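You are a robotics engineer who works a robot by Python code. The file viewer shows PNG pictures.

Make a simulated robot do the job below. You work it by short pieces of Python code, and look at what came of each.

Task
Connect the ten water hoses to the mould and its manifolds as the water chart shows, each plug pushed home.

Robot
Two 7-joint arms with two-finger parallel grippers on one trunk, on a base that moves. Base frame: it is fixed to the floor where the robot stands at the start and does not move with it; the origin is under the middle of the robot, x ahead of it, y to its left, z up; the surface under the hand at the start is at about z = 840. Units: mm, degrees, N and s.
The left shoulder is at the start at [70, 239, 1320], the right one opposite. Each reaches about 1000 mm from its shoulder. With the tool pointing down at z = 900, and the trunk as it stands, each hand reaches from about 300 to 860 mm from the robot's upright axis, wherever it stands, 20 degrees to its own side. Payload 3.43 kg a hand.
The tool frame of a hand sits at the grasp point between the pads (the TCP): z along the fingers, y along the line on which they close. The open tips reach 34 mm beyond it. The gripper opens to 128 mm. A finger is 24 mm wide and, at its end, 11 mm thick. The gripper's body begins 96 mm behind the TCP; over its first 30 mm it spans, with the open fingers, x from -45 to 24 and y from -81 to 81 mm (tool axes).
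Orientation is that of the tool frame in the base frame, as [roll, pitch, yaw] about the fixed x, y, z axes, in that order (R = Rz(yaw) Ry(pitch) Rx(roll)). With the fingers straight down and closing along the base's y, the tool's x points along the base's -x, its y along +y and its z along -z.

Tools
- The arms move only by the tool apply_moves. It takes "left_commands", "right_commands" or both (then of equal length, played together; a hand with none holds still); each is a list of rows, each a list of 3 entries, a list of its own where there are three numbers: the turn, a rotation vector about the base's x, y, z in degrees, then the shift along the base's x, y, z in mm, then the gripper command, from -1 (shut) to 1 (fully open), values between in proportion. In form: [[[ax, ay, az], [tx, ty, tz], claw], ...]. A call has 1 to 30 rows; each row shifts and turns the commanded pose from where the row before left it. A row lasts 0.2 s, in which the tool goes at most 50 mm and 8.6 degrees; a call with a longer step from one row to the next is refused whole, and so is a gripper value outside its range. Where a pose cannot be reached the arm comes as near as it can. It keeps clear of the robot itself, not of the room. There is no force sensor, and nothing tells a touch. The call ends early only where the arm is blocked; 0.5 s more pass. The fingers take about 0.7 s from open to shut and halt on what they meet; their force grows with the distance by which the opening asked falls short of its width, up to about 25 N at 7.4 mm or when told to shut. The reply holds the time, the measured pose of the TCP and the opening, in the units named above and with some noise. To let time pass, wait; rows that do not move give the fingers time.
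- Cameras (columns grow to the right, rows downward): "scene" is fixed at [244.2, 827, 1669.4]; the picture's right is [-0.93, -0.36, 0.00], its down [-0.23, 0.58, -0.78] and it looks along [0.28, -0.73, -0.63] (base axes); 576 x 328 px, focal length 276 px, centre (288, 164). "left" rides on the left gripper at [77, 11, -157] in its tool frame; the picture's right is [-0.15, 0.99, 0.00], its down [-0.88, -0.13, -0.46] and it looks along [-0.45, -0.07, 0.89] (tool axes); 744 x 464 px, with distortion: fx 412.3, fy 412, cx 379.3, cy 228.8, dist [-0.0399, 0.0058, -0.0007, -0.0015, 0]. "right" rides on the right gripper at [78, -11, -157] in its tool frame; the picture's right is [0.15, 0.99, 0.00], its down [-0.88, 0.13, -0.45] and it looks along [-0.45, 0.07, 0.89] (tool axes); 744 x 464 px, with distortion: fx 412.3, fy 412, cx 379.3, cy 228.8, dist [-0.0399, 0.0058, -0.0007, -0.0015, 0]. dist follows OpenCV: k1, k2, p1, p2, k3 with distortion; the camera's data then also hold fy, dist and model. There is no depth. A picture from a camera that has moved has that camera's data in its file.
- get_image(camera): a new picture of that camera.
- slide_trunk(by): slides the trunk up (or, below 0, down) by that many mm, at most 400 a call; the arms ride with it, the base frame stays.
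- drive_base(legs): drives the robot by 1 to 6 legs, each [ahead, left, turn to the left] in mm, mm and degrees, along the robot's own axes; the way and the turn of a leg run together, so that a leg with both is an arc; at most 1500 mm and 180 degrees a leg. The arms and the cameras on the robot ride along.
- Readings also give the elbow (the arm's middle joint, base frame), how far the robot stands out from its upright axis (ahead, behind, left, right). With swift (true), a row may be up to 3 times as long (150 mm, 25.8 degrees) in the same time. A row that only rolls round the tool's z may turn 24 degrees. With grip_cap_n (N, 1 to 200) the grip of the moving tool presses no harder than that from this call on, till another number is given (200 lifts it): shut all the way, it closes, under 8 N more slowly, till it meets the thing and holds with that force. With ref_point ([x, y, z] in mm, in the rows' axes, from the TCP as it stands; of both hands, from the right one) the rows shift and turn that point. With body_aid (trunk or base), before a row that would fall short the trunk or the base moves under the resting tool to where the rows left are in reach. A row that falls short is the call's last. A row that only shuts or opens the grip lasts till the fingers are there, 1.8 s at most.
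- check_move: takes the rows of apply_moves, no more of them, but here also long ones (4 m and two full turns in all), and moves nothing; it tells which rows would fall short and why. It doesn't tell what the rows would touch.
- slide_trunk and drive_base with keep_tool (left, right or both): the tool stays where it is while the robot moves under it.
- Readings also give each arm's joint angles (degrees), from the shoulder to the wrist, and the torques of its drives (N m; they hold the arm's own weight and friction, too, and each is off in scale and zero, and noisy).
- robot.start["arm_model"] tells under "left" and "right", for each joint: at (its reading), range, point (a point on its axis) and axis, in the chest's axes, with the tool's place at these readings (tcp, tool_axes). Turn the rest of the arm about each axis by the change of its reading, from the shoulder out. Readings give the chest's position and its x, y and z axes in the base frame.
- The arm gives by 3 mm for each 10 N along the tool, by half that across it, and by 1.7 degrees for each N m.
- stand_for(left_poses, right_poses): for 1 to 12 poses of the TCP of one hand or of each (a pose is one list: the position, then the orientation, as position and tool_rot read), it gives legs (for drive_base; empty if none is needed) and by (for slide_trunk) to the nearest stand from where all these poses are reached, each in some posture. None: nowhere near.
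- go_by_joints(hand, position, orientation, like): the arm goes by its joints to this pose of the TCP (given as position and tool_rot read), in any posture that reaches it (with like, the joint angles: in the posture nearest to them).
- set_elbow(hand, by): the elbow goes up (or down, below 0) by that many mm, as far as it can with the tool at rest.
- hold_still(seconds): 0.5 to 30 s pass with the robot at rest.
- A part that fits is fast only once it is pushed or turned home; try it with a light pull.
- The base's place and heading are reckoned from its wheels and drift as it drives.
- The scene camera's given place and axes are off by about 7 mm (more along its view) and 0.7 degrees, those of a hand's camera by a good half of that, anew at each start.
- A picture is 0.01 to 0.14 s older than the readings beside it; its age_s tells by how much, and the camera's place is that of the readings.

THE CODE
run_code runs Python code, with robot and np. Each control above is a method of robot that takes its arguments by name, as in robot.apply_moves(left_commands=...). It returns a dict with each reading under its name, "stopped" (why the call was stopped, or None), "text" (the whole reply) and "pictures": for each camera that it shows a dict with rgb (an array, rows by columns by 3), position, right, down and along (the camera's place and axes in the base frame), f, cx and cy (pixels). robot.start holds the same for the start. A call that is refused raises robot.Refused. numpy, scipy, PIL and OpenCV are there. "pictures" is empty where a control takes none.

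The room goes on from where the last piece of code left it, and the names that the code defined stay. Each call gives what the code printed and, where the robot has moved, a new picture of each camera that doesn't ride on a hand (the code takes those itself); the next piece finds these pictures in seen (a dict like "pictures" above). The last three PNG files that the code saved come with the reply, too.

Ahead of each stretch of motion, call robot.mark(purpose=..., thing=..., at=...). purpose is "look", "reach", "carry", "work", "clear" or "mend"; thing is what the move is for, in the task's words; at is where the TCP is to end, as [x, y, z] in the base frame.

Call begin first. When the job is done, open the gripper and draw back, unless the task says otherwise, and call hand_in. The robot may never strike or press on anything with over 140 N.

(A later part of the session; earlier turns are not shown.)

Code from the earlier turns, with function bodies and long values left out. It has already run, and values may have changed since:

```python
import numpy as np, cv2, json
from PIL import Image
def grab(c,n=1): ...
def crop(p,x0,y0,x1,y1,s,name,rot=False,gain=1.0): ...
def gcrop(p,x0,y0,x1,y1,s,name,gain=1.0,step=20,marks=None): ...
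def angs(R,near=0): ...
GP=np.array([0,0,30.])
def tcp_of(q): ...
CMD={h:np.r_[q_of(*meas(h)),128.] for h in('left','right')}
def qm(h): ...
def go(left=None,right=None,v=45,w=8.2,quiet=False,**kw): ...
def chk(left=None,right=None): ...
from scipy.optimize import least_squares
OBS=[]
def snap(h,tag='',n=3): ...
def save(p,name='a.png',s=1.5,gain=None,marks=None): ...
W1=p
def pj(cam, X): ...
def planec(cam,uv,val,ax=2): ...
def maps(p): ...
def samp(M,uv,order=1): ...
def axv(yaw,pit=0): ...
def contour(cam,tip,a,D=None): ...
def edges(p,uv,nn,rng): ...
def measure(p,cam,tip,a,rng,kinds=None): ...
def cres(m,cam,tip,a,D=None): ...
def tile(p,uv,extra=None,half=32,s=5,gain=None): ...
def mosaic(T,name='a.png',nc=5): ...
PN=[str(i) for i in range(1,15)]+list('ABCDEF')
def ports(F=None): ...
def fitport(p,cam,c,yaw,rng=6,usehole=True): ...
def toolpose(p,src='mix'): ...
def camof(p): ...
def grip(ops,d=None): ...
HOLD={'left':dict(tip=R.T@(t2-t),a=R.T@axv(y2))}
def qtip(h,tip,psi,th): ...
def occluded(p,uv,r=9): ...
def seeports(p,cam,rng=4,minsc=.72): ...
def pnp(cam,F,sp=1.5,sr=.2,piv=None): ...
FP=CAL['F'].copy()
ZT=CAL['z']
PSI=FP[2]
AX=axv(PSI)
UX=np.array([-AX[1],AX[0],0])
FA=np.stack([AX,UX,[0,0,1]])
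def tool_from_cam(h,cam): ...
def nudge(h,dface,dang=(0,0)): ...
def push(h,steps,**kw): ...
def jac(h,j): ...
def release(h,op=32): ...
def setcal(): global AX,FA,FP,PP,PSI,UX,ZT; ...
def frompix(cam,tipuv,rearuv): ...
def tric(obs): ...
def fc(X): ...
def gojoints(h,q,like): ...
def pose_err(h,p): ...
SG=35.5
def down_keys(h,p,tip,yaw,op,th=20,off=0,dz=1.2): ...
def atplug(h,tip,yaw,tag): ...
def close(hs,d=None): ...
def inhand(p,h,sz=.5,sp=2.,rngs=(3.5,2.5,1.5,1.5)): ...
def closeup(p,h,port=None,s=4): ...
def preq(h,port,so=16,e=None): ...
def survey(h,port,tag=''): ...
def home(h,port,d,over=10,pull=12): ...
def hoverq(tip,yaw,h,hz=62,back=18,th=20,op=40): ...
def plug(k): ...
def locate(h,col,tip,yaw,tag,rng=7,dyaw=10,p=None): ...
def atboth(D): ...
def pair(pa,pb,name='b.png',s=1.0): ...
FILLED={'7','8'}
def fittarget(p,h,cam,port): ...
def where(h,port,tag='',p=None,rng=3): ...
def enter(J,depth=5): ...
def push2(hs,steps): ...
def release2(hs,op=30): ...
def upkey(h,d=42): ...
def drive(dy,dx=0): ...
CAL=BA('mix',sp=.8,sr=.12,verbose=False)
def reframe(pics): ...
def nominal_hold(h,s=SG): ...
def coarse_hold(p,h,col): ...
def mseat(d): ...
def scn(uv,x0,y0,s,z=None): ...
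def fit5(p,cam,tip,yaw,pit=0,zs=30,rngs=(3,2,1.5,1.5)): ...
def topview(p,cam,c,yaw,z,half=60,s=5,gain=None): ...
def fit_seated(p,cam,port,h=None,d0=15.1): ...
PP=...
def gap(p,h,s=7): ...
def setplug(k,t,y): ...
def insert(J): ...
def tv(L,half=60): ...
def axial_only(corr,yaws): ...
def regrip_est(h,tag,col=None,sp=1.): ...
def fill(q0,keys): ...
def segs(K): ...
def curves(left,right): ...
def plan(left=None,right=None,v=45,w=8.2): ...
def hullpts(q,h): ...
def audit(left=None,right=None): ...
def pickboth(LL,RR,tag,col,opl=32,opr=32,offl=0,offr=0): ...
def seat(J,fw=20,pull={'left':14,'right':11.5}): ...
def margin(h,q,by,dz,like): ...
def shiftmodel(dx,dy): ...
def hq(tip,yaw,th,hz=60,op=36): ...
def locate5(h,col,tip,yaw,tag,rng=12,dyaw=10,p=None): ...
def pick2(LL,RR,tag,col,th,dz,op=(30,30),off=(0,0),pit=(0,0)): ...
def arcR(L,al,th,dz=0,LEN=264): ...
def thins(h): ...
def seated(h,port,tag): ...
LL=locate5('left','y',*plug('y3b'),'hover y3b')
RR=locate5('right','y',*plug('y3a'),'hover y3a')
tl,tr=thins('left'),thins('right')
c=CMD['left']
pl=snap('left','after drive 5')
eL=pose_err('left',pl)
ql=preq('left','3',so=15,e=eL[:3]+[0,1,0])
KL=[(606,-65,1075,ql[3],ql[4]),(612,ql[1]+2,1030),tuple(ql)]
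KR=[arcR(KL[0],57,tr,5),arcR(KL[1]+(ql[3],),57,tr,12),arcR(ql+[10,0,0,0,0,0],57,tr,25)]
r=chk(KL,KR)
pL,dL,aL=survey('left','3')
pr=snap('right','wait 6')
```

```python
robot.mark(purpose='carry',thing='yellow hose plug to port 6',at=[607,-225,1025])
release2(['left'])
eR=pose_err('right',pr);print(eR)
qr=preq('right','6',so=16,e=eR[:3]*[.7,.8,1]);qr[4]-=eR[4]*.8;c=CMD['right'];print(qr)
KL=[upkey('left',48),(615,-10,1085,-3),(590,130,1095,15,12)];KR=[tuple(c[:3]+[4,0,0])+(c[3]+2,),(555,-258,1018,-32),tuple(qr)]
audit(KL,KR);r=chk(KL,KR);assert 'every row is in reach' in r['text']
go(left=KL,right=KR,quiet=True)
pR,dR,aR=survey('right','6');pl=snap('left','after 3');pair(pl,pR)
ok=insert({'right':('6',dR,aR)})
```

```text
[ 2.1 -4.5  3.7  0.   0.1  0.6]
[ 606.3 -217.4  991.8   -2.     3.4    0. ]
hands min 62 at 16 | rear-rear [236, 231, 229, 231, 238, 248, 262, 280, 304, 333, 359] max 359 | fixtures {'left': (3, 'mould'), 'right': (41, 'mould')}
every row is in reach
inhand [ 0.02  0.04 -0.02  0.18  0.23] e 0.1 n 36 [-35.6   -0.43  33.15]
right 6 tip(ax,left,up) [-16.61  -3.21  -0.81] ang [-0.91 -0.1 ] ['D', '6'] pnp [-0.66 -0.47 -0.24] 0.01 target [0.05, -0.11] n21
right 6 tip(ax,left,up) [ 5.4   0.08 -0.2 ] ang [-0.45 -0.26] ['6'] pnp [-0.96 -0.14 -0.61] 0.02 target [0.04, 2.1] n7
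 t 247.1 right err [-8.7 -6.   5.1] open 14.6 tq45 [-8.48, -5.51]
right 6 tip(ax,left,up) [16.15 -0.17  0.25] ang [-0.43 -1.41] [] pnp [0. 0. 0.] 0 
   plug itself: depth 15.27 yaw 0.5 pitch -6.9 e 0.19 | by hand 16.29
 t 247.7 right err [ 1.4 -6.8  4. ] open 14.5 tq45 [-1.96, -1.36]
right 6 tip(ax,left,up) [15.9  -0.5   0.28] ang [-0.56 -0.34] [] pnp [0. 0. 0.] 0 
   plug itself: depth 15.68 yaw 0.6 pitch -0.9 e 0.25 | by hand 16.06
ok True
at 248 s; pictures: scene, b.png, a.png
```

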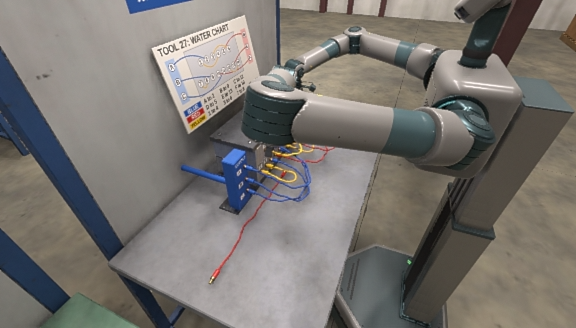

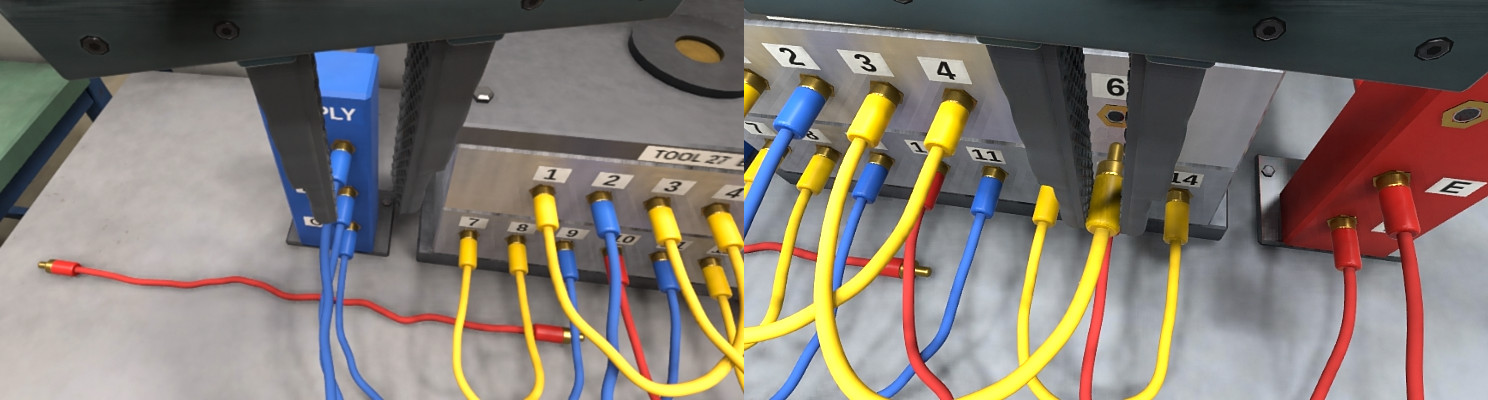

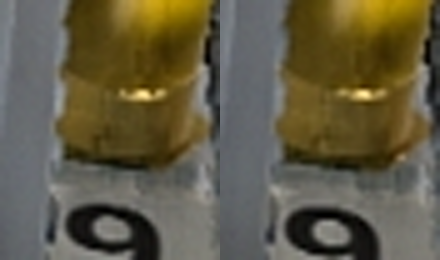

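```python
robot.mark(purpose='clear',thing='yellow plug in port 6',at=[595,-200,1120])
release2(['right'])
go(right=[upkey('right',48),(590,-195,1095,-20,12)],quiet=True)
pr=snap('right','after 6')
f2=lambda tag,h:[o for o in OBS if o['tag']==tag and o['hand']==h][0]
a2=f2('after drive 2','left');a4=f2('after drive 4','left');b2=f2('after drive 2','right')
P=tric([(camof(a2),np.array([505,289.])),(camof(a4),np.array([625,306.])),(camof(b2),np.array([743-(828-744),399-101.]))]);print('green corner',P)
print('edge',planec(camof(a2),np.array([[743-195,399-398.]]),P[2]),'box',planec(camof(a2),np.array([[673,42.]]),P[2]+30),planec(camof(W1),np.array([[1040,382],[1085,490]])/1.5,P[2]+30))
Image.fromarray(np.hstack([gcrop(W1,500,100,744,400,2,None)[::-1,::-1],gcrop(a2,500,0,744,300,2,None)[::-1,::-1]])).save('a.png')
```

```text
green corner [979.6 675.7 834.4]
edge [[566.2 691.9 834.4]] box [[609.6 806.4 864.4]] [[ 594.7  765.2  864.4]
 [ 727.  1098.6  864.4]]
at 251 s; pictures: scene, a.png
```

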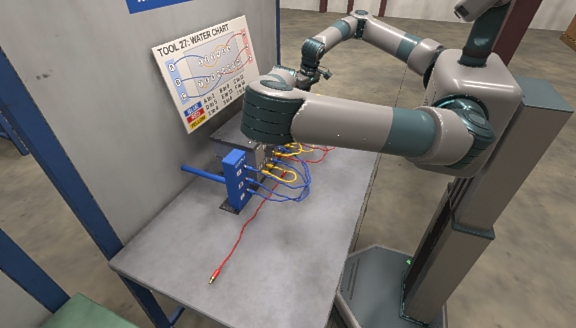

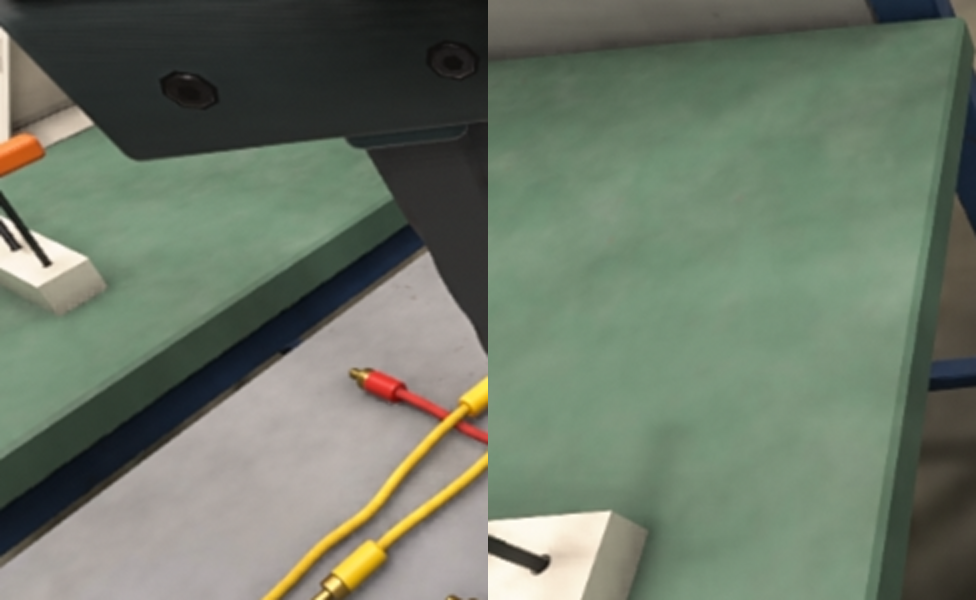

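```python
robot.mark(purpose='reach',thing='red hose for D to 5, left plug',at=[620,468,876])
drive(265)
pl=snap('left','after drive 6')
r_=locate('left','r',*plug('r1b'),'r1b',rng=14,p=pl);d=r_[1]-plug('r1b')[0]
shiftmodel(d[0],d[1])
ql=hoverq(r_[1],r_[2],'left',op=36);c=CMD['right']
KL=[(600,430,1020,60,18,0,36),ql];KR=[(560,120,1090,-45,16),(530,150,1080,-60,20,0,40)]
audit(KL,KR);r=chk(KL+[(620,478,849),(615,610,905,92),(500,720,1000,102)],KR);assert 'every row is in reach' in r['text']
go(left=KL,right=KR,quiet=True)
LL=locate('left','r',r_[1],r_[2],'hover r1b',rng=8);mosaic([LL[3]])
```

```text
[0.3, 228.6, 0.8] [3.7, 232.3, 1321.8] None
t 253.0 stopped None
  left G [ 578.9  394.2 1096.5   14.3   11.3    0. ] err [-7.6 -2.7  1.1 -0.6 -0.9 -0.4] open 29.5 j [108, 34, -108, 116, -91, 78, -86] elb [416, 695, 1430]
  right G [ 588.1   66.6 1098.8  -20.1   12.1    0.7] err [ 1.4 -7.1  3.5 -0.2  0.1  0.9] open 29.5 j [102, 38, -99, 116, -95, 85, -81] elb [426, -240, 1390]
left r1b [617.2 515.8 847.9] 89.2 score 1.91 e 0.12 moved [-0.9  2.4]
hands min 49 at 52 | rear-rear [316, 310, 305, 302, 300, 300, 302, 308, 318, 333, 349] max 349 | fixtures {'left': (85, 'blue'), 'right': (71, 'mould')}
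every row is in reach
left hover r1b [617.7 515.9 847.9] 89.0 score 1.97 e 0.11 moved [0.5 0. ]
at 256 s; pictures: scene, a.png
```

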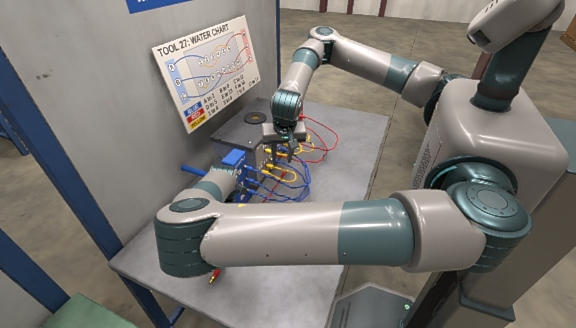

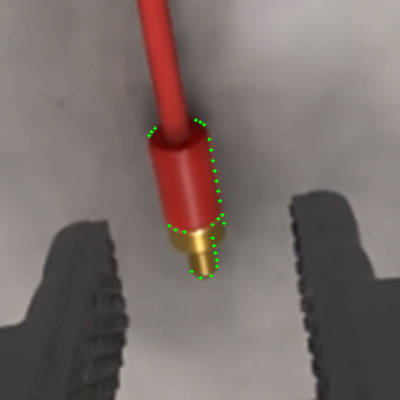

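```python
CMD['left'][:6]=qm('left')-[-2,1,1,0,0,0];CMD['right'][:6]=qm('right')-[1,-1,2,0,0,0];LL[0]['cmd']=CMD['left'].copy()
T=pickboth(LL,None,'r1b','r')
robot.mark(purpose='carry',thing='red hose for D to 5, out from under the others',at=[503,710,1013])
KL=[(617,520,868,89.5),(608,630,900,92),(515,722,985,102)];audit(KL)
go(left=KL,v=32,quiet=True)
pr=snap('right','look r1a');S=grab('scene',3);save(pr,'a.png',s=1.2);crop(S,170,130,370,300,4,'b.png')
```

```text
left plug [617.6 517.7 847.9] 88.9 e 0.28 free z -0.8 | G: s 35.0 side -0.4 dz 1.4 dyaw 0.1
{'left': array([-0.4, -0.4, -0.5])}
closed [14.3]
left gripped ds 0.0 [ 0.26 -0.19  0.05  0.19  0.  ] e 0.23 slide -0.34 [-32.49  -0.17  43.23] pitch -0.3
hands min 109 at 0 | rear-rear [402, 417, 436, 461, 485, 505, 521, 534, 546, 557, 564] max 564 | fixtures {'left': (100, 'blue'), 'right': (107, 'blue')}
at 262 s; pictures: scene, a.png, b.png
```

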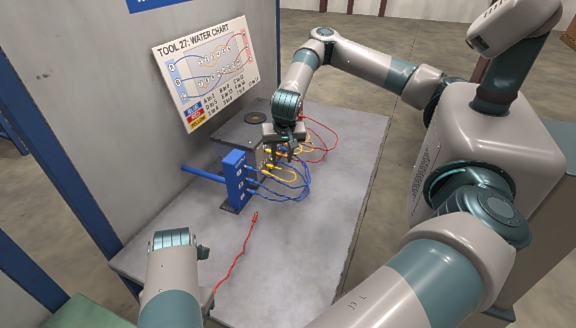

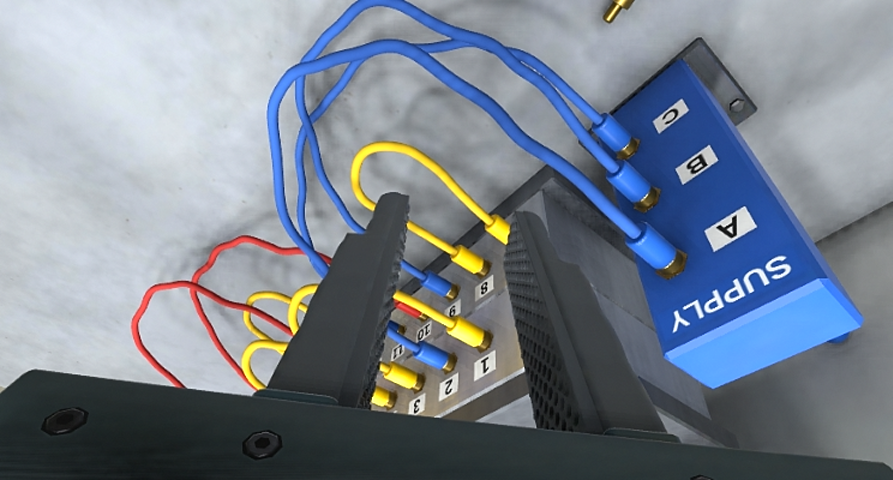

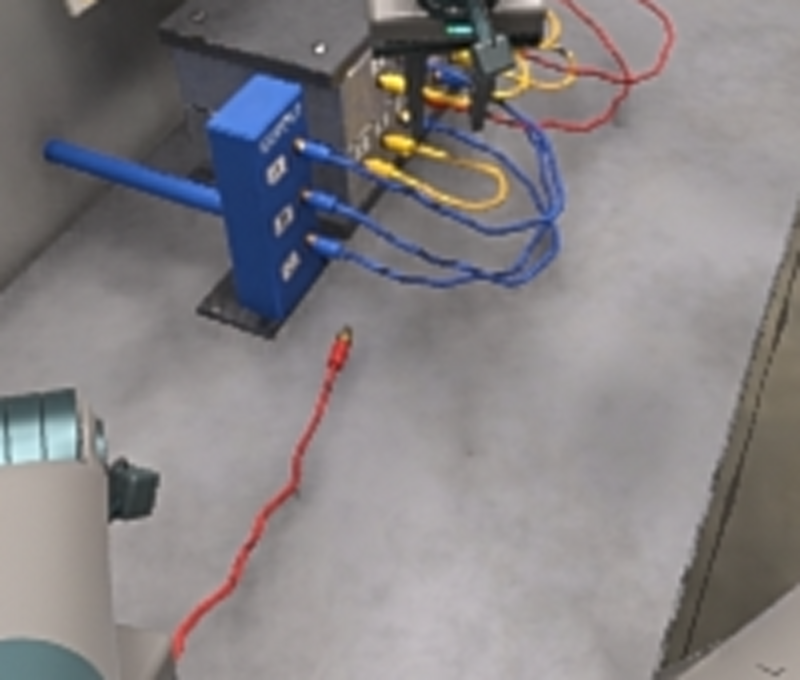

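```python
tip=planec(camof(pr),np.array([[606,21]])/1.2,ZT)[0];A=scn([(346,330),(335,372)],170,130,4);d=A[0]-A[1];yaw=np.degrees(np.arctan2(d[1],d[0]));print(tip,A,yaw)
yaw=float(np.clip(yaw,-92,-78))
qr=hoverq(tip,yaw,'right',hz=62,op=36)
robot.mark(purpose='reach',thing='red hose for D to 5, right plug',at=tcp_of(np.r_[tip-SG*axv(yaw),yaw,20,0])[0].tolist())
KR=[(560,245,1060,-75),(588,268,980,yaw,20,0,36),qr];audit(None,KR);r=chk(None,KR);assert 'every row is in reach' in r['text']
go(right=KR,quiet=True)
RR=locate5('right','r',tip,yaw,'hover r1a',rng=8,dyaw=15);mosaic([RR[3]])
```

```text
[611.7 201.9 847.9] [[620.7 199.4 847.9]
 [607.3 249.7 847.9]] -75.09311163529289
hands min 121 at 42 | rear-rear [564, 530, 500, 476, 461, 449, 439, 436, 439, 447, 458] max 564 | fixtures {'left': (365, 'blue'), 'right': (51, 'blue')}
every row is in reach
right hover r1a [611.5 202.6 847.9] -79.4 score 1.87 e 0.18 moved [-0.2  0.7] | free [611.8 201.5 846.7 -79.5   0.8] 0.12
at 264 s; pictures: scene, a.png
```

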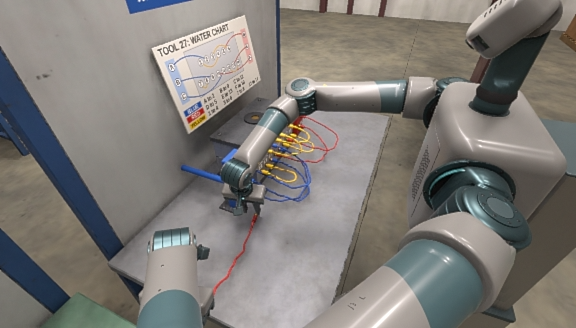

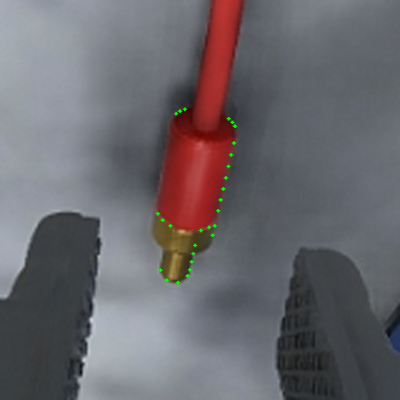

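```python
audit(None,down_keys('right',RR[0],RR[1],RR[2],32,dz=.4))
T=pickboth(None,RR,'r1a','r')
tl,tr=thins('left'),thins('right')
KL=[(520,712,1000,92),(535,670,1060,58),(550,430,1120,5,tl)];KR=[(585,258,900,-76),(550,258,1030,-58),(535,160,1120,-9,tr)]
audit(KL,KR);r=chk(KL,KR);assert 'every row is in reach' in r['text']
robot.mark(purpose='carry',thing='red hose to 5 and D',at=[600,-180,1025])
go(left=KL,right=KR,quiet=True)
drive(-340)
pl=snap('left','after drive 7');pr=snap('right','after drive 7')
for p in(pl,pr):
    cam=camof(p);F={k:f for k,f in seeports(p,cam,rng=12,minsc=.6).items() if k not in FILLED};p['F']=F
    print(p['hand'],{k:np.round(FA@(F[k]['c']-PP[k]),1)[1:].tolist() for k in F})
pair(pl,pr)
```

```text
hands min 148 at 0 | rear-rear [458, 461, 464, 467, 470, 474, 477, 480, 483, 486, 488] max 488 | fixtures {'left': (365, 'blue'), 'right': (35, 'blue')}
right plug [611.1 202.6 847.9] -79.3 e 0.35 free z -0.6 | G: s 35.1 side -0.9 dz 1.3 dyaw 0.0
{'right': array([ 0.6,  0.4, -0.4])}
closed [14.6]
right gripped ds 0.5 [ 0.07 -0.08  0.01  0.11  0.08] e 0.28 slide -0.37 [-32.86  -0.15  43.36] pitch -0.1
hands min 91 at 59 | rear-rear [488, 448, 431, 416, 401, 384, 364, 343, 319, 292, 267] max 488 | fixtures {'left': (227, 'blue'), 'right': (35, 'blue')}
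every row is in reach
[1.4, -101.7, 0.6] [9.4, -101.4, 1320.7] None
t 273.0 stopped None
  left G [ 552.2   99.5 1121.2    5.5   20.2   -0.3] err [-4.3  0.1  2.2  0.2  0.1 -0.3] open 14.3 j [114, 43, -110, 130, -100, 76, -88] elb [375, 410, 1446]
  right G [ 542.8 -175.4 1121.6   -8.8   20.5   -0.1] err [ 1.6 -2.6  3.   0.2  0.3  0.1] open 14.6 j [105, 26, -99, 126, -100, 87, -70] elb [466, -498, 1423]
left {'5': [3.0, 2.1]}
right {'D': [3.0, 3.6]}
at 273 s; pictures: scene, b.png
```

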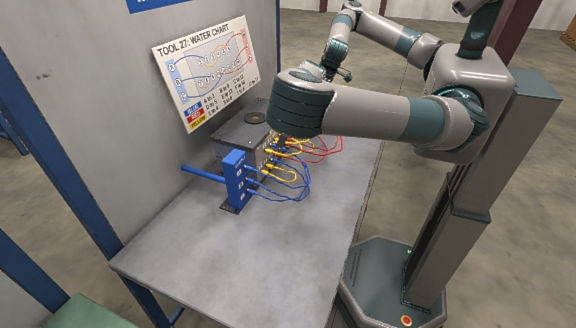

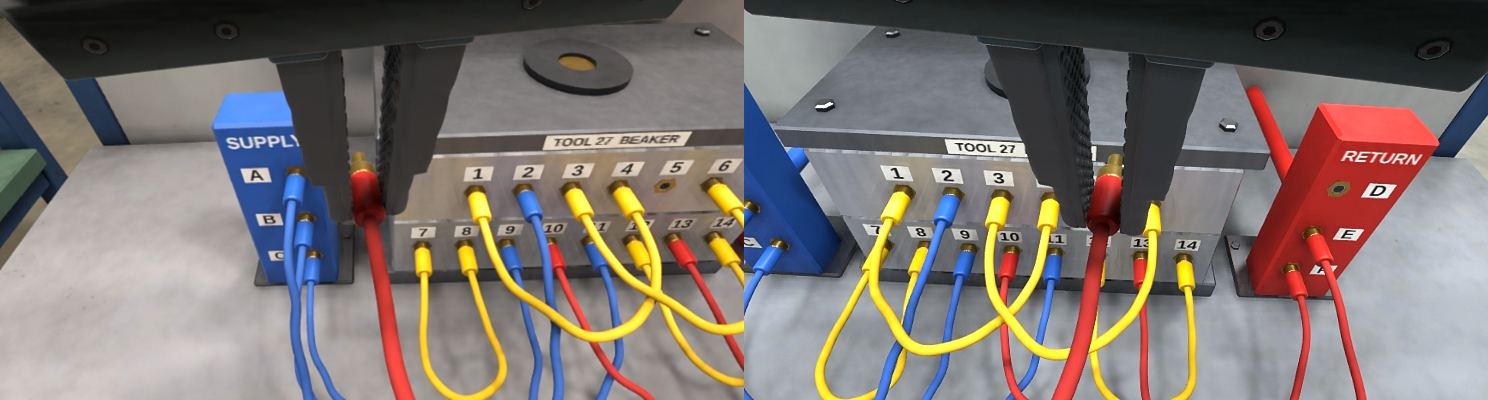

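```python
P0=ports(CAL['x'][13:25]);A0=axv(CAL['x'][15]);U0=np.array([-A0[1],A0[0],0]);WZ=np.array([0,0,1.])
def rect(p,cam,c,u,half=45,s=4):
    g=(np.arange(2*half*s)+.5)/s-half;U,V=np.meshgrid(g,g);uv=pj(cam,c-U[...,None]*u-V[...,None]*WZ).astype(np.float32)
    return cv2.remap(p['rgb'],uv[...,0],uv[...,1],cv2.INTER_CUBIC)
iC=[i for i,o in enumerate(OBS) if o['tag']=='after C'][0];i11=iC+1
T=[rect(OBS[iC],CAL['cams'][iC],P0['1'],U0),rect(OBS[iC],CAL['cams'][iC],P0['B'],U0),np.clip(rect(OBS[i11],CAL['cams'][i11],P0['E'],U0)*1.4,0,255).astype(np.uint8),np.clip(rect(OBS[i11],CAL['cams'][i11],P0['12'],U0)*1.4,0,255).astype(np.uint8)]
mosaic(T)
```

```text
at 273 s; pictures: a.png
```

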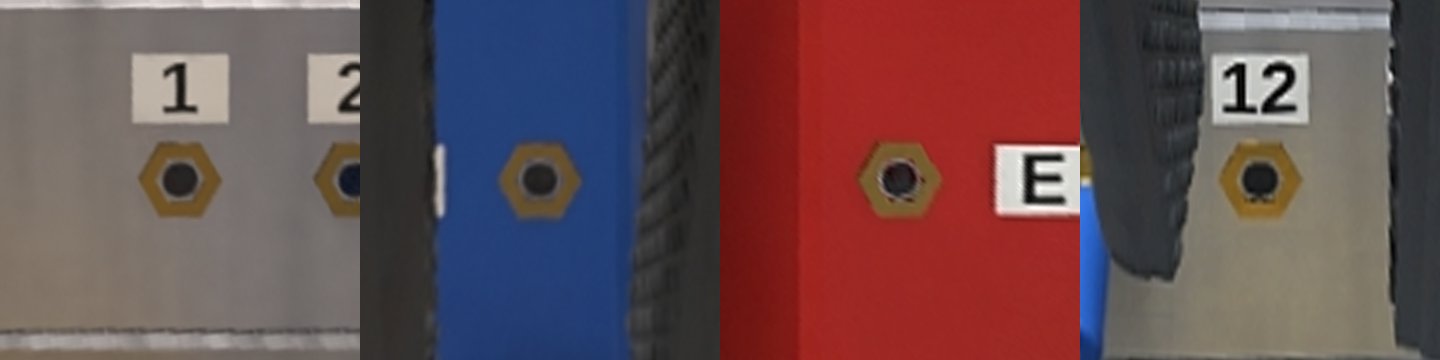

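```python
LOFF={'m':np.array([0,22.7]),'b':np.array([36.,0]),'r':np.array([-36.,0])}
def lcent(k,P,u): o=LOFF['b' if k in 'ABC' else 'r' if k in 'DEF' else 'm'];return P[k]+o[0]*u+o[1]*WZ
def fitlabel(p,cam,c,u,rng=4):
    I=maps(p)['I'];mn=I.min(2);hw,hh=12.05,8.7
    def ring(d): return np.array([s*(hw+d)*u+t*WZ for s in(-1,1) for t in np.linspace(-6,6,5)]+[s*(hh+d)*WZ+t*u for s in(-1,1) for t in np.linspace(-10,10,7)])
    g=np.arange(-rng,rng+.1,.5);U,W=np.meshgrid(g,g);C=c+U.reshape(-1,1)*u+W.reshape(-1,1)*WZ
    a=samp(mn,pj(cam,C[:,None]+ring(-.9)));b=samp(mn,pj(cam,C[:,None]+ring(1.2)));D=(a-b)/(a+10);sc=np.clip(D,-.1,.2).mean(1);i=np.argmax(sc);c=C[i];good=D[i]>.08
    if good.mean()<.85: return None
    T=np.array([WZ]*10+[u]*14)
    for r in(1.5,1.2):
        P=c+ring(0);uv=pj(cam,P);t=pj(cam,P+.2*T)-uv;t/=np.linalg.norm(t,axis=1,keepdims=True);nn=np.c_[-t[:,1],t[:,0]]
        off,stg=edges(p,uv,nn,r);M=uv+off[:,None]*nn;ok=good&(stg>4)
        if ok.sum()<16: return None
        s=least_squares(lambda x:((pj(cam,P+x[0]*u+x[1]*WZ)-M)*nn).sum(1)[ok],[0,0],loss='cauchy',f_scale=.4);c=c+s.x[0]*u+s.x[1]*WZ
    e=np.median(np.abs(s.fun))
    return dict(c=c,uv=pj(cam,c),e=e) if e<.4 else None
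def seelabels(p,cam,P=None,u=None,rng=4):
    P=P or PP;u=UX if u is None else u;out={}
    for k in PN:
        c=lcent(k,P,u);Y=(c-cam[0])@cam[1]
        if Y[2]<80 or abs(Y[0]/Y[2])>1 or abs(Y[1]/Y[2])>.6: continue
        uv=pj(cam,c)
        if not(20<uv[0]<724 and 14<uv[1]<385): continue
        f=fitlabel(p,cam,c,u,rng)
        if f: f['d']=np.array([(f['c']-c)@u,(f['c']-c)[2]]);out['L'+k]=f
    return out
acc={'m':[],'b':[],'r':[]}
for i in CAL['cams']:
    if OBS[i]['tag'] in('after C','after 11','after 7','pre 7','pre 8','way1','pre 11','pre C'):
        for k,f in seelabels(OBS[i],CAL['cams'][i],P0,U0,2).items(): acc['b' if k[1] in 'ABC' else 'r' if k[1] in 'DEF' else 'm'].append(f['d'])
for k,v in acc.items():
    if v: print(k,len(v),np.round(np.median(v,0),2).tolist(),np.round(np.std(v,0),2).tolist());LOFF[k]=LOFF[k]+np.median(v,0)
_ports=ports
def setcal():
    global FP,ZT,PP,PSI,AX,UX,FA
    FP=CAL['F'].copy(); ZT=CAL['z']; PP=ports(); PSI=FP[2];AX=axv(PSI);UX=np.array([-AX[1],AX[0],0]);FA=np.stack([AX,UX,[0,0,1]])
    for k in PN: PP['L'+k]=lcent(k,PP,UX)
_seeports=seeports
def seeports(p,cam,rng=4,minsc=.72):
    out={}
    for k in PN:
        if k in FILLED: continue
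        c=PP[k];Y=(c-cam[0])@cam[1]
        if Y[2]<80: continue
        uv=pj(cam,c)
        if not(14<uv[0]<730 and 14<uv[1]<385) or abs(Y[0]/Y[2])>1 or abs(Y[1]/Y[2])>.6: continue
        f=fitport(p,cam,c,PSI,rng=rng)
        if f and f['sc']>minsc and f['e']<.4 and f['ok'].sum()>=22: out[k]=f
    out.update(seelabels(p,cam,rng=rng));return out
setcal()
for p in(pl,pr): p['F']=seeports(p,camof(p),rng=7,minsc=.6);print(list(p['F']))
reframe([pl,pr])
for p in(pl,pr):
    F=seeports(p,camof(p),rng=3,minsc=.6);print({k:np.round(FA@(F[k]['c']-PP[k]),1)[1:].tolist() for k in F})
eL=pose_err('left',pl);eR=pose_err('right',pr);print(eL,eR)
ql=preq('left','5',e=eL[:3]+[0,1,0]);qr=preq('right','D',e=eR[:3]);print(ql,qr)
KL=[(575,-120,1105,0),(594,-177,1040,-2),tuple(ql)];KR=[(565,-345,1115,-5),(585,-383,1062,-2),tuple(qr)]
audit(KL,KR);r=chk(KL,KR)
```

```text
m 44 [-0.07, 0.12] [0.11, 0.05]
b 7 [0.15, -0.05] [0.08, 0.09]
r 2 [-0.1, -0.04] [0.04, 0.02]
['5', 'L1', 'L2', 'L3', 'L4', 'L5', 'L7', 'L8', 'L9', 'L10', 'L12', 'L13', 'LA', 'LB', 'LC']
['D', 'L1', 'L2', 'L3', 'L7', 'L8', 'L9', 'L10', 'L14', 'LD', 'LE', 'LF']
reframe [3.03, -0.12, 0.16, -0.54]
{'5': [-0.3, -1.3], 'L1': [0.3, -0.8], 'L2': [0.2, -0.9], 'L3': [-0.0, -0.9], 'L4': [-0.2, -1.0], 'L5': [-0.3, -1.1], 'L7': [0.5, -0.9], 'L8': [0.4, -1.1], 'L9': [0.3, -1.1], 'L10': [-0.0, -1.2], 'L12': [-0.4, -1.7], 'L13': [-0.5, -1.9], 'LA': [0.5, -0.3], 'LB': [0.7, -0.6], 'LC': [0.9, -0.8]}
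{'D': [-0.1, -0.0], 'L1': [-0.4, -0.3], 'L2': [-0.3, -0.3], 'L3': [-0.2, -0.2], 'L7': [-0.6, -0.1], 'L8': [-0.5, -0.2], 'L9': [-0.5, 0.1], 'L10': [-0.3, -0.0], 'L14': [-0.4, -0.1], 'LD': [-0.1, -0.0], 'LE': [-0.1, 0.0], 'LF': [-0.2, -0.0]}
[-4.1  0.1  1.3  0.1 -0.  -0.4] [ 2.4 -2.1  2.6  0.2  0.4  0.1]
[ 616.3 -176.2  994.5   -1.8   20.1    0. ] [ 603.3 -377.1 1022.7   -1.8   20.4    0. ]
hands min 39 at 59 | rear-rear [270, 262, 255, 247, 240, 232, 225, 216, 208, 207, 203] max 270 | fixtures {'left': (34, 'mould'), 'right': (41, 'red')}
every row is in reach
at 273 s; pictures: scene
```

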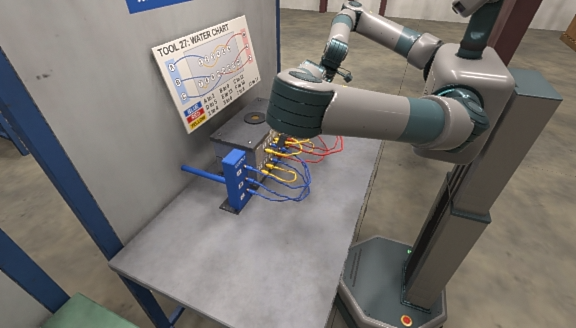

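```python
go(left=KL,right=KR,quiet=True)
pL,dL,aL=survey('left','5');pR,dR,aR=survey('right','D')
pair(pL,pR);mosaic([closeup(pL,'left','5',3),closeup(pR,'right','D',3)])
```

```text
inhand [-1.36  0.08  0.02  1.3  -0.05] e 0.18 n 34 [-30.93  -0.06  43.54]
left 5 tip(ax,left,up) [-15.46  -3.36  -0.69] ang [-0.14 -1.18] ['D', 'L1', 'L2', 'L3', 'L4', 'L9', 'L10', 'L14', 'LE', 'LF', '5'] pnp [-0.24 -1.11 -0.46] 0.11 target [-0.05, -0.06] n12
inhand [ 1.14  0.03 -0.01 -0.16  0.1 ] e 0.18 n 35 [-33.97  -0.18  43.65]
right D tip(ax,left,up) [-15.49  -2.25   0.8 ] ang [0.24 0.54] ['5', 'L5', 'L6', 'L13', 'L14', 'LE', 'LF', 'D'] pnp [-0.31 -1.29 -0.27] 0.67 target [0.55, 0.3] n19
at 277 s; pictures: scene, b.png, a.png
```

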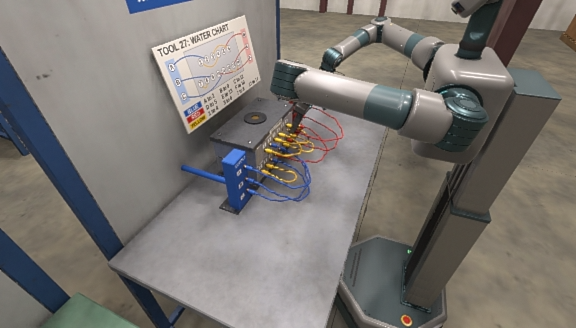

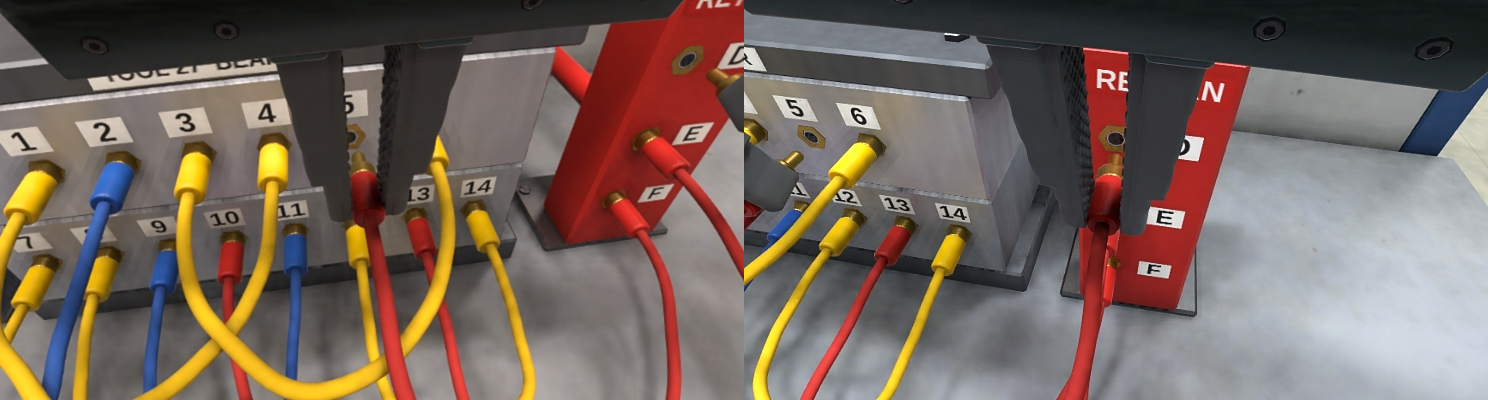

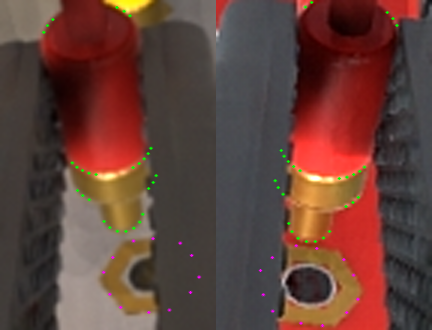

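```python
seat.__defaults__=(20,{'left':13.5,'right':11})
ok=insert({'left':('5',dL*[1,1.1,1],aL),'right':('D',dR*[1,1.1,1],aR)})
```

```text
left 5 tip(ax,left,up) [ 2.97 -0.88 -0.15] ang [ 0.32 -0.13] ['D', 'L2', 'L3', 'L4', 'L9', 'L10', 'L13', 'L14', 'LE', 'LF', '5'] pnp [-0.13 -0.57 -0.37] 0.19 target [0.13, 0.05] n6
right D tip(ax,left,up) [ 3.69 -0.02  0.4 ] ang [ 0.11 -0.01] ['5', 'L5', 'L6', 'L13', 'L14', 'LE', 'LF', 'D'] pnp [-0.68 -0.7   0.44] 0.4 target [0.1, 0.44] n8
 t 279.3 left err [-12.8  -1.8   2.7] open 14.3 tq45 [-6.97, -2.65]
 t 279.3 right err [-8.4 -2.8  5.1] open 14.6 tq45 [-6.13, -4.33]
left 5 tip(ax,left,up) [15.5  -0.04 -0.23] ang [ 0.48 -1.09] ['L2', 'L3', 'L4', 'L9', 'L10', 'L13', 'L14', 'LF'] pnp [-0.01 -1.07 -0.94] 0.09 
   plug itself: depth 16.14 yaw 1.0 pitch 0.4 e 0.30 | by hand 15.25
right D tip(ax,left,up) [15.11  0.11  0.48] ang [ 0.   -1.23] ['L6', 'L11', 'L13', 'L14', 'LE', 'LF'] pnp [-0.59 -1.09 -0.68] 0.31 
   plug itself: depth 16.22 yaw -0.6 pitch 0.4 e 0.29 | by hand 15.59
 t 280.3 left err [ 0.8 -2.4  3.4] open 14.3 tq45 [-1.34, 0.55]
 t 280.3 right err [ 2.7 -3.9  2.7] open 14.6 tq45 [-0.6, -0.63]
left 5 tip(ax,left,up) [15.39  0.   -0.05] ang [0.5  0.16] ['L2', 'L3', 'L4', 'L9', 'L10', 'L13', 'L14', 'LF'] pnp [ 0.2  -0.36 -0.63] 0.08 
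   plug itself: depth 15.53 yaw 0.9 pitch 0.3 e 0.16 | by hand 15.33
right D tip(ax,left,up) [15.15  0.18  0.7 ] ang [ 0.2  -0.19] ['L6', 'L11', 'L13', 'L14', 'LE', 'LF'] pnp [-0.28 -0.8   0.65] 0.3 
   plug itself: depth 16.34 yaw -0.8 pitch 3.2 e 0.30 | by hand 15.87
ok True
at 280 s; pictures: scene, a.png
```

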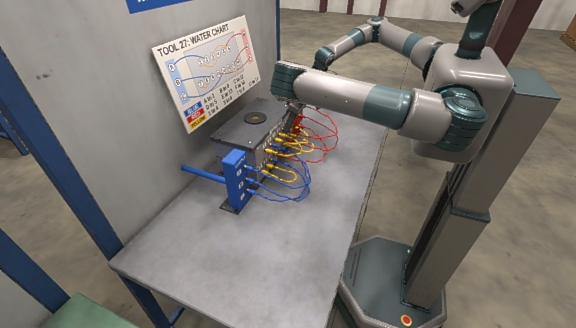

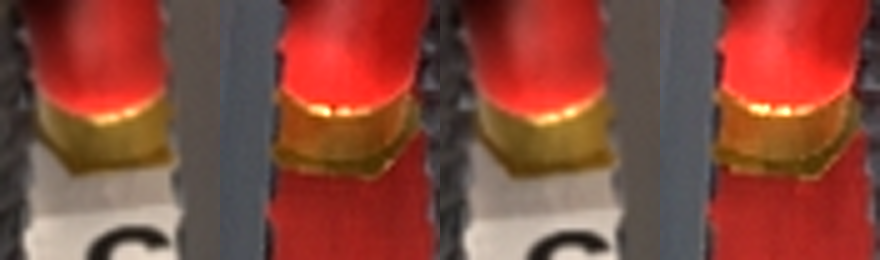

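```python
robot.mark(purpose='clear',thing='red plugs in 5 and D',at=[560,-110,1115])
release2(['left','right'])
KL=[upkey('left',48),(590,-120,1085,-2,20,0,100)];KR=[upkey('right',48),(580,-345,1100,-2,20,0,100)]
KL[0]=KL[0]+(None,None,None,30);KR[0]=KR[0]+(None,None,None,30)
audit(KL,KR);go(left=KL,right=KR,quiet=True)
fl=snap('left','final 1',6);fr=snap('right','final 1',6)
def depths(p):
    cam=camof(p);F=seeports(p,cam,rng=4);cam,x,e=pnp(cam,F,sp=2.5,sr=.3,piv=PP['11']);out={}
    m=maps(p)
    for k in PN:
        c=PP[k];Y=(c-cam[0])@cam[1];uv=pj(cam,[c,c-33*AX])
        if Y[2]<80 or abs(Y[0]/Y[2])>.95 or uv[:,0].min()<20 or uv[:,0].max()>724 or uv[:,1].min()<15 or uv[:,1].max()>370: continue
        col=COL[k];pts=np.array([c-s*AX+t*UX+6*WZ for s in(11,17,23,29) for t in(-3,3)]);vis=samp(m[col],pj(cam,pts)).min()
        if vis<.5 or samp(m['s'],pj(cam,np.array([c-4*AX+t*UX+6*WZ for t in(-4,4)]))).min()<.3: continue
        xx,mm,(tp,a),ee=fit_seated(p,cam,k)
        out[k]=(xx,ee,tile(p,pj(cam,contour(cam,tp,a)[0])[mm['ok']][::3],None,half=30,s=4,gain=1.4 if p['hand']=='left' else 1.9))
    print(p['hand'],p['tag'],len(F),'marks',round(e,2),{k:(round(float(v[0][0]),1),round(float(v[0][2]),1)) for k,v in out.items()})
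    return out
COL={k:'b' for k in 'A B C 2 9 11'.split()};COL.update({k:'r' for k in 'D E F 5 13 10'.split()});COL.update({k:'y' for k in '1 4 3 6 7 8 12 14'.split()})
DL=depths(fl);DR=depths(fr)
for o in(pl,pr): _=depths(o)
Image.fromarray(gcrop(fl,0,0,744,400,2,None,gain=1.15)[::-1,::-1]).save('a.png');Image.fromarray(gcrop(fr,0,0,744,400,2,None,gain=1.5)[::-1,::-1]).save('b.png')
```

```text
hands min 41 at 0 | rear-rear [204, 204, 204, 204, 204, 205, 207, 211, 216, 221, 226] max 226 | fixtures {'left': (7, 'mould'), 'right': (12, 'red')}
left final 1 13 marks 0.17 {'1': (15.7, 0.4), '3': (15.7, 0.6), '4': (15.7, -0.4), '5': (15.4, -0.4), '7': (15.0, -0.2), '8': (16.2, 3.1), '9': (14.4, -0.3), '12': (15.6, 2.2), '13': (15.1, 0.5), '14': (14.5, 0.1), 'C': (14.7, 0.7), 'E': (14.9, -0.1), 'F': (15.0, -0.3)}
right final 1 8 marks 0.26 {'4': (15.6, 0.2), '5': (15.2, 1.0), '6': (15.9, 0.7), '9': (13.8, -1.2), '10': (15.3, 0.6), '12': (15.0, -0.2), '13': (15.0, 0.9), '14': (14.7, 1.2), 'D': (15.3, -0.2), 'E': (14.7, -1.5), 'F': (15.0, -0.2)}
left after drive 7 14 marks 0.13 {'1': (15.8, 0.1), '2': (15.9, 0.4), '3': (15.9, 0.6), '4': (15.9, -0.1), '7': (17.3, 12.9), '8': (17.4, 9.5), '9': (14.5, -0.5), '10': (16.2, 0.6), '12': (15.4, 0.5), '13': (15.2, 0.0), 'A': (14.9, -0.1), 'B': (16.2, 8.5), 'C': (14.8, 1.5)}
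right after drive 7 11 marks 0.21 {'1': (15.6, 0.6), '2': (15.6, 0.2), '3': (16.2, 3.6), '4': (15.6, -0.3), '5': (17.1, 0.9), '7': (14.9, -0.8), '8': (15.8, 0.9), '9': (14.8, 0.4), '10': (15.6, 0.5), '11': (15.3, 0.0), '14': (14.6, 0.3), 'E': (15.3, 0.5), 'F': (15.2, 0.5)}
at 282 s; pictures: scene, a.png, b.png
```

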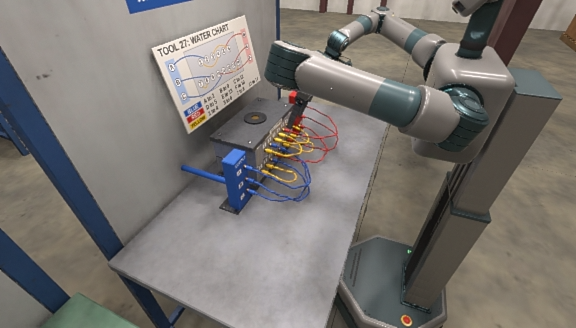

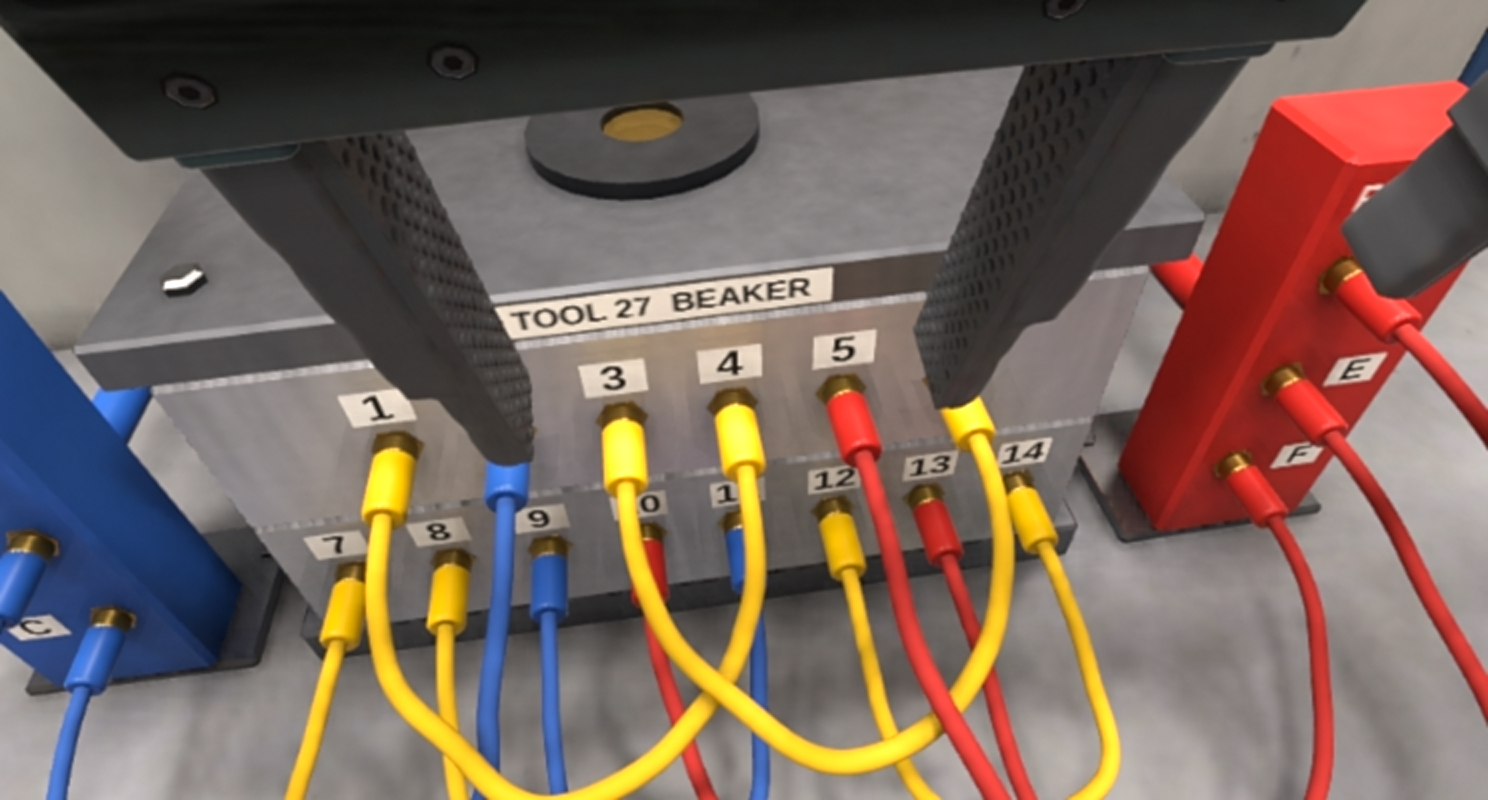

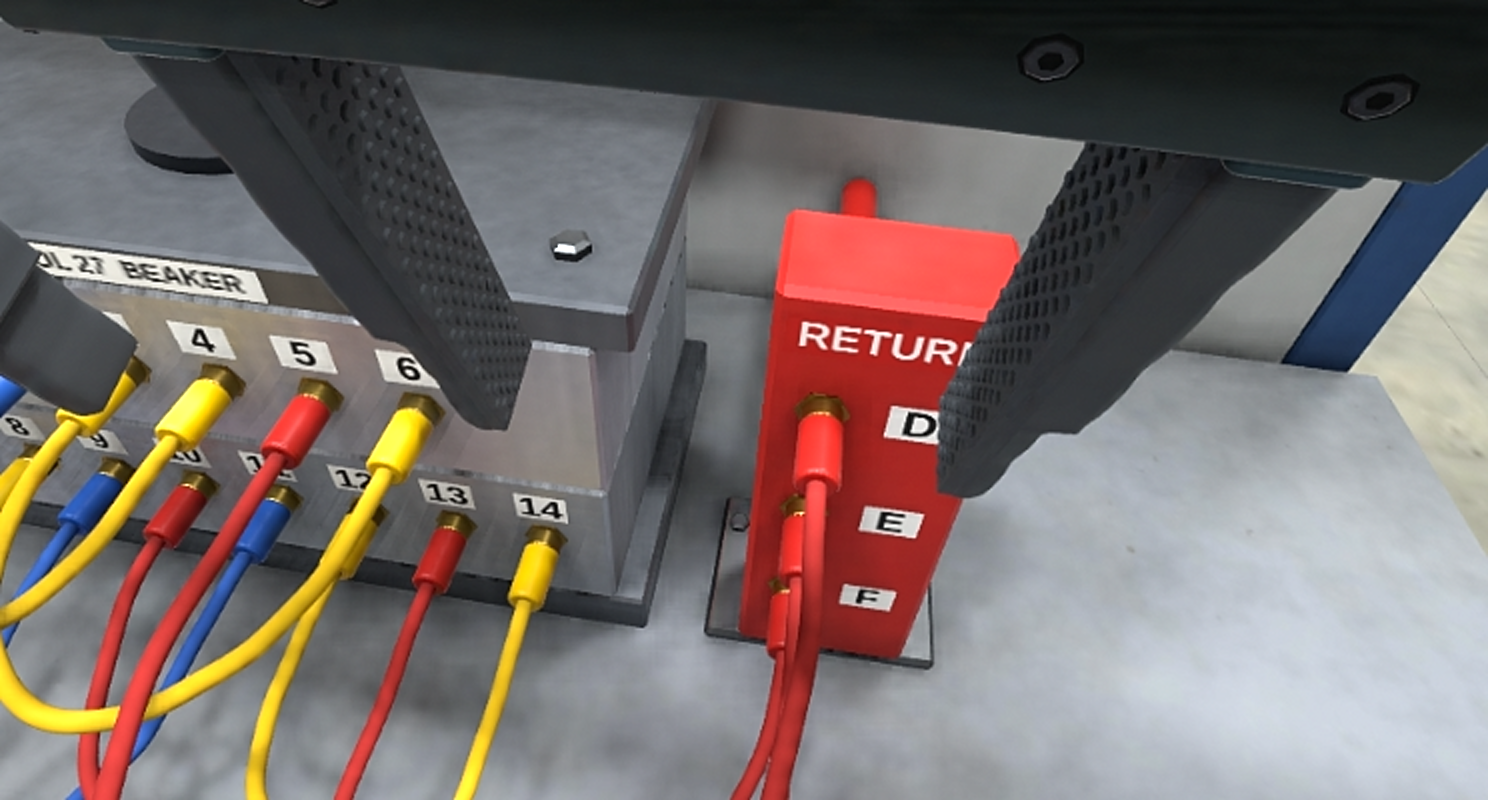

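```python
rel={}
for i,o in enumerate(OBS):
    t=o['tag'].split()
    if t[0] in('pull','home'): rel[t[1]]=i
CAMS={}
for i,o in enumerate(OBS):
    if i<=rel['7']: continue
    cam=camof(o)
    F=seelabels(o,cam,rng=9)
    if len(F)<3: continue
    cam,x,e=pnp(cam,F,sp=5,sr=.4,piv=PP['11']);F=seelabels(o,cam,rng=1.5)
    if len(F)<4: continue
    cam,x,e=pnp(cam,F,sp=2,sr=.3,piv=PP['11'])
    if e<.5: CAMS[i]=(cam,list(F))
print(len(CAMS))
def multiview(k):
    c=PP[k];V=[];last=None
    for i,(cam,marks) in CAMS.items():
        if i<=rel[k]+1: continue
        p=OBS[i];m=maps(p);Y=(c-cam[0])@cam[1];uv=pj(cam,[c,c-35*AX])
        if Y[2]<80 or Y[2]>380 or abs(Y[0]/Y[2])>.9 or uv[:,0].min()<25 or uv[:,0].max()>719 or uv[:,1].min()<18 or uv[:,1].max()>365: continue
        if min(np.linalg.norm(PP[q]-c) for q in marks)>70: continue
        v=cam[0]-c;e1=v-AX*(v@AX);e1/=np.linalg.norm(e1);e2=np.cross(AX,e1)
        pts=np.array([c-s*AX+t*e2+5*e1 for s in(11,17,23,30) for t in(-5,0,5)])
        if np.sort(samp(m[COL[k]],pj(cam,pts)))[1]<.5 or samp(m['s'],pj(cam,np.array([c-4*AX+t*e2+5*e1 for t in(-5,5)]))).min()<.3: continue
        if last is not None and np.linalg.norm(cam[0]-last)<35: continue
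        last=cam[0];V.append((p,cam))
    if not V: return None
    def mk(x): a=axv(PSI+x[3],x[4]);return c+x[1]*UX+x[2]*WZ+x[0]*a,a
    x=np.array([15.2,0,0,0,0.])
    for rng in(2.2,1.5,1.3):
        M=[measure(p,cam,*mk(x),rng,kinds=(0,5,6)) for p,cam in V]
        s=least_squares(lambda x:np.concatenate([cres(m,cam,*mk(x)) for m,(p,cam) in zip(M,V)]+[[x[1]/1.,x[2]/1.,x[3]/4,x[4]/4]]),x,loss='cauchy',f_scale=.4);x=s.x
    return x,len(V),np.median(np.abs(s.fun))
for k in PN:
    r_=multiview(k)
    print(k,COL[k],None if r_ is None else (np.round(r_[0],2).tolist(),r_[1],round(r_[2],2)))
```

```text
86
1 y ([15.34, -0.15, 0.13, 0.27, 0.02], 9, np.float64(0.17))
2 b ([15.28, -0.14, -0.01, 0.89, -0.36], 14, np.float64(0.18))
3 y ([15.31, -0.1, 0.3, 0.46, 0.64], 7, np.float64(0.16))
4 y ([15.33, -0.07, 0.29, 0.04, -0.23], 10, np.float64(0.16))
5 r ([15.36, -0.15, -0.06, 0.46, 0.57], 2, np.float64(0.17))
6 y ([15.62, -0.04, 0.07, -0.07, 0.17], 6, np.float64(0.19))
7 y ([15.19, 0.2, 0.09, -2.24, 1.42], 24, np.float64(0.2))
8 y ([15.4, -0.2, 0.34, 0.21, 0.5], 23, np.float64(0.17))
9 b ([14.36, -0.24, -0.24, 0.59, -0.91], 17, np.float64(0.18))
10 r ([15.29, -0.17, 0.12, 0.15, 0.93], 17, np.float64(0.19))
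11 b ([15.3, -0.16, 0.03, -0.23, 0.78], 17, np.float64(0.17))
12 y ([15.34, -0.08, 0.05, -0.39, 1.03], 17, np.float64(0.21))
13 r ([15.24, -0.18, -0.39, -0.17, 0.47], 16, np.float64(0.17))
14 y ([15.13, -0.25, -0.2, 0.17, 2.51], 15, np.float64(0.22))
A b ([15.08, 0.1, 0.06, 0.25, 1.79], 4, np.float64(0.17))
B b ([14.63, 0.08, 0.02, -0.07, 2.38], 6, np.float64(0.24))
C b ([14.93, -0.02, -0.04, -0.71, 1.57], 10, np.float64(0.26))
D r ([15.14, -0.04, 0.18, -0.32, -0.25], 1, np.float64(0.17))
E r ([15.1, -0.29, 0.22, -0.25, 1.1], 9, np.float64(0.29))
F r ([15.12, -0.34, -0.1, -0.07, 0.44], 11, np.float64(0.21))
at 282 s; pictures: none, as the robot has not moved
```

```python
TH9=22;G9=PP['9']-(SG-14.4)*AX+[0,0,.9];ZA=np.sin(np.radians(TH9))*AX-np.cos(np.radians(TH9))*WZ
robot.mark(purpose='mend',thing='press blue plug fully home in port 9',at=(G9-30*ZA).tolist())
e=pose_err('left',fl);print(e)
q=np.r_[G9-125*ZA,PSI,TH9,0]-e
KL=[(592,-62,1062,q[3],q[4],q[5],26),tuple(q)+(26,)];audit(KL)
go(left=KL,v=30,quiet=True)
p,d,ang=where('left','9','above 9',rng=4);cam=p['cam'];t,R=tool_from_cam('left',cam);print('G rel. line',FA@(t+R@GP-(G9-125*ZA)),angs(R))
im=topview(p,cam,PP['2']-55*AX,PSI,PP['2'][2]-1,half=70,s=5,gain=1.25)
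cf=pnp(camof(fl),seelabels(fl,camof(fl)),piv=PP['2'])[0];im2=topview(fl,cf,PP['2']-55*AX,PSI,PP['2'][2]-1,half=70,s=5,gain=1.25)
mosaic([im,im2])
```

```text
[-3.2 -2.9  1.   0.   0.2 -0.2]
hands min 65 at 0 | rear-rear [226, 237, 249, 259, 269, 278, 286, 293, 301, 308, 313] max 313 | fixtures {'left': (52, 'mould'), 'right': (70, 'red')}
left 9 tip(ax,left,up) [-35.01   0.49 116.4 ] ang [0.34 0.21] ['L2', 'L4', 'L5', 'L6', 'L7', 'L11', 'L12', 'L13', 'LB'] pnp [ 0.3  -1.01 -0.25] 0.09 
G rel. line [-0.8  0.4  0.8] [-1.5 21.7  0. ]
at 284 s; pictures: scene, a.png
```

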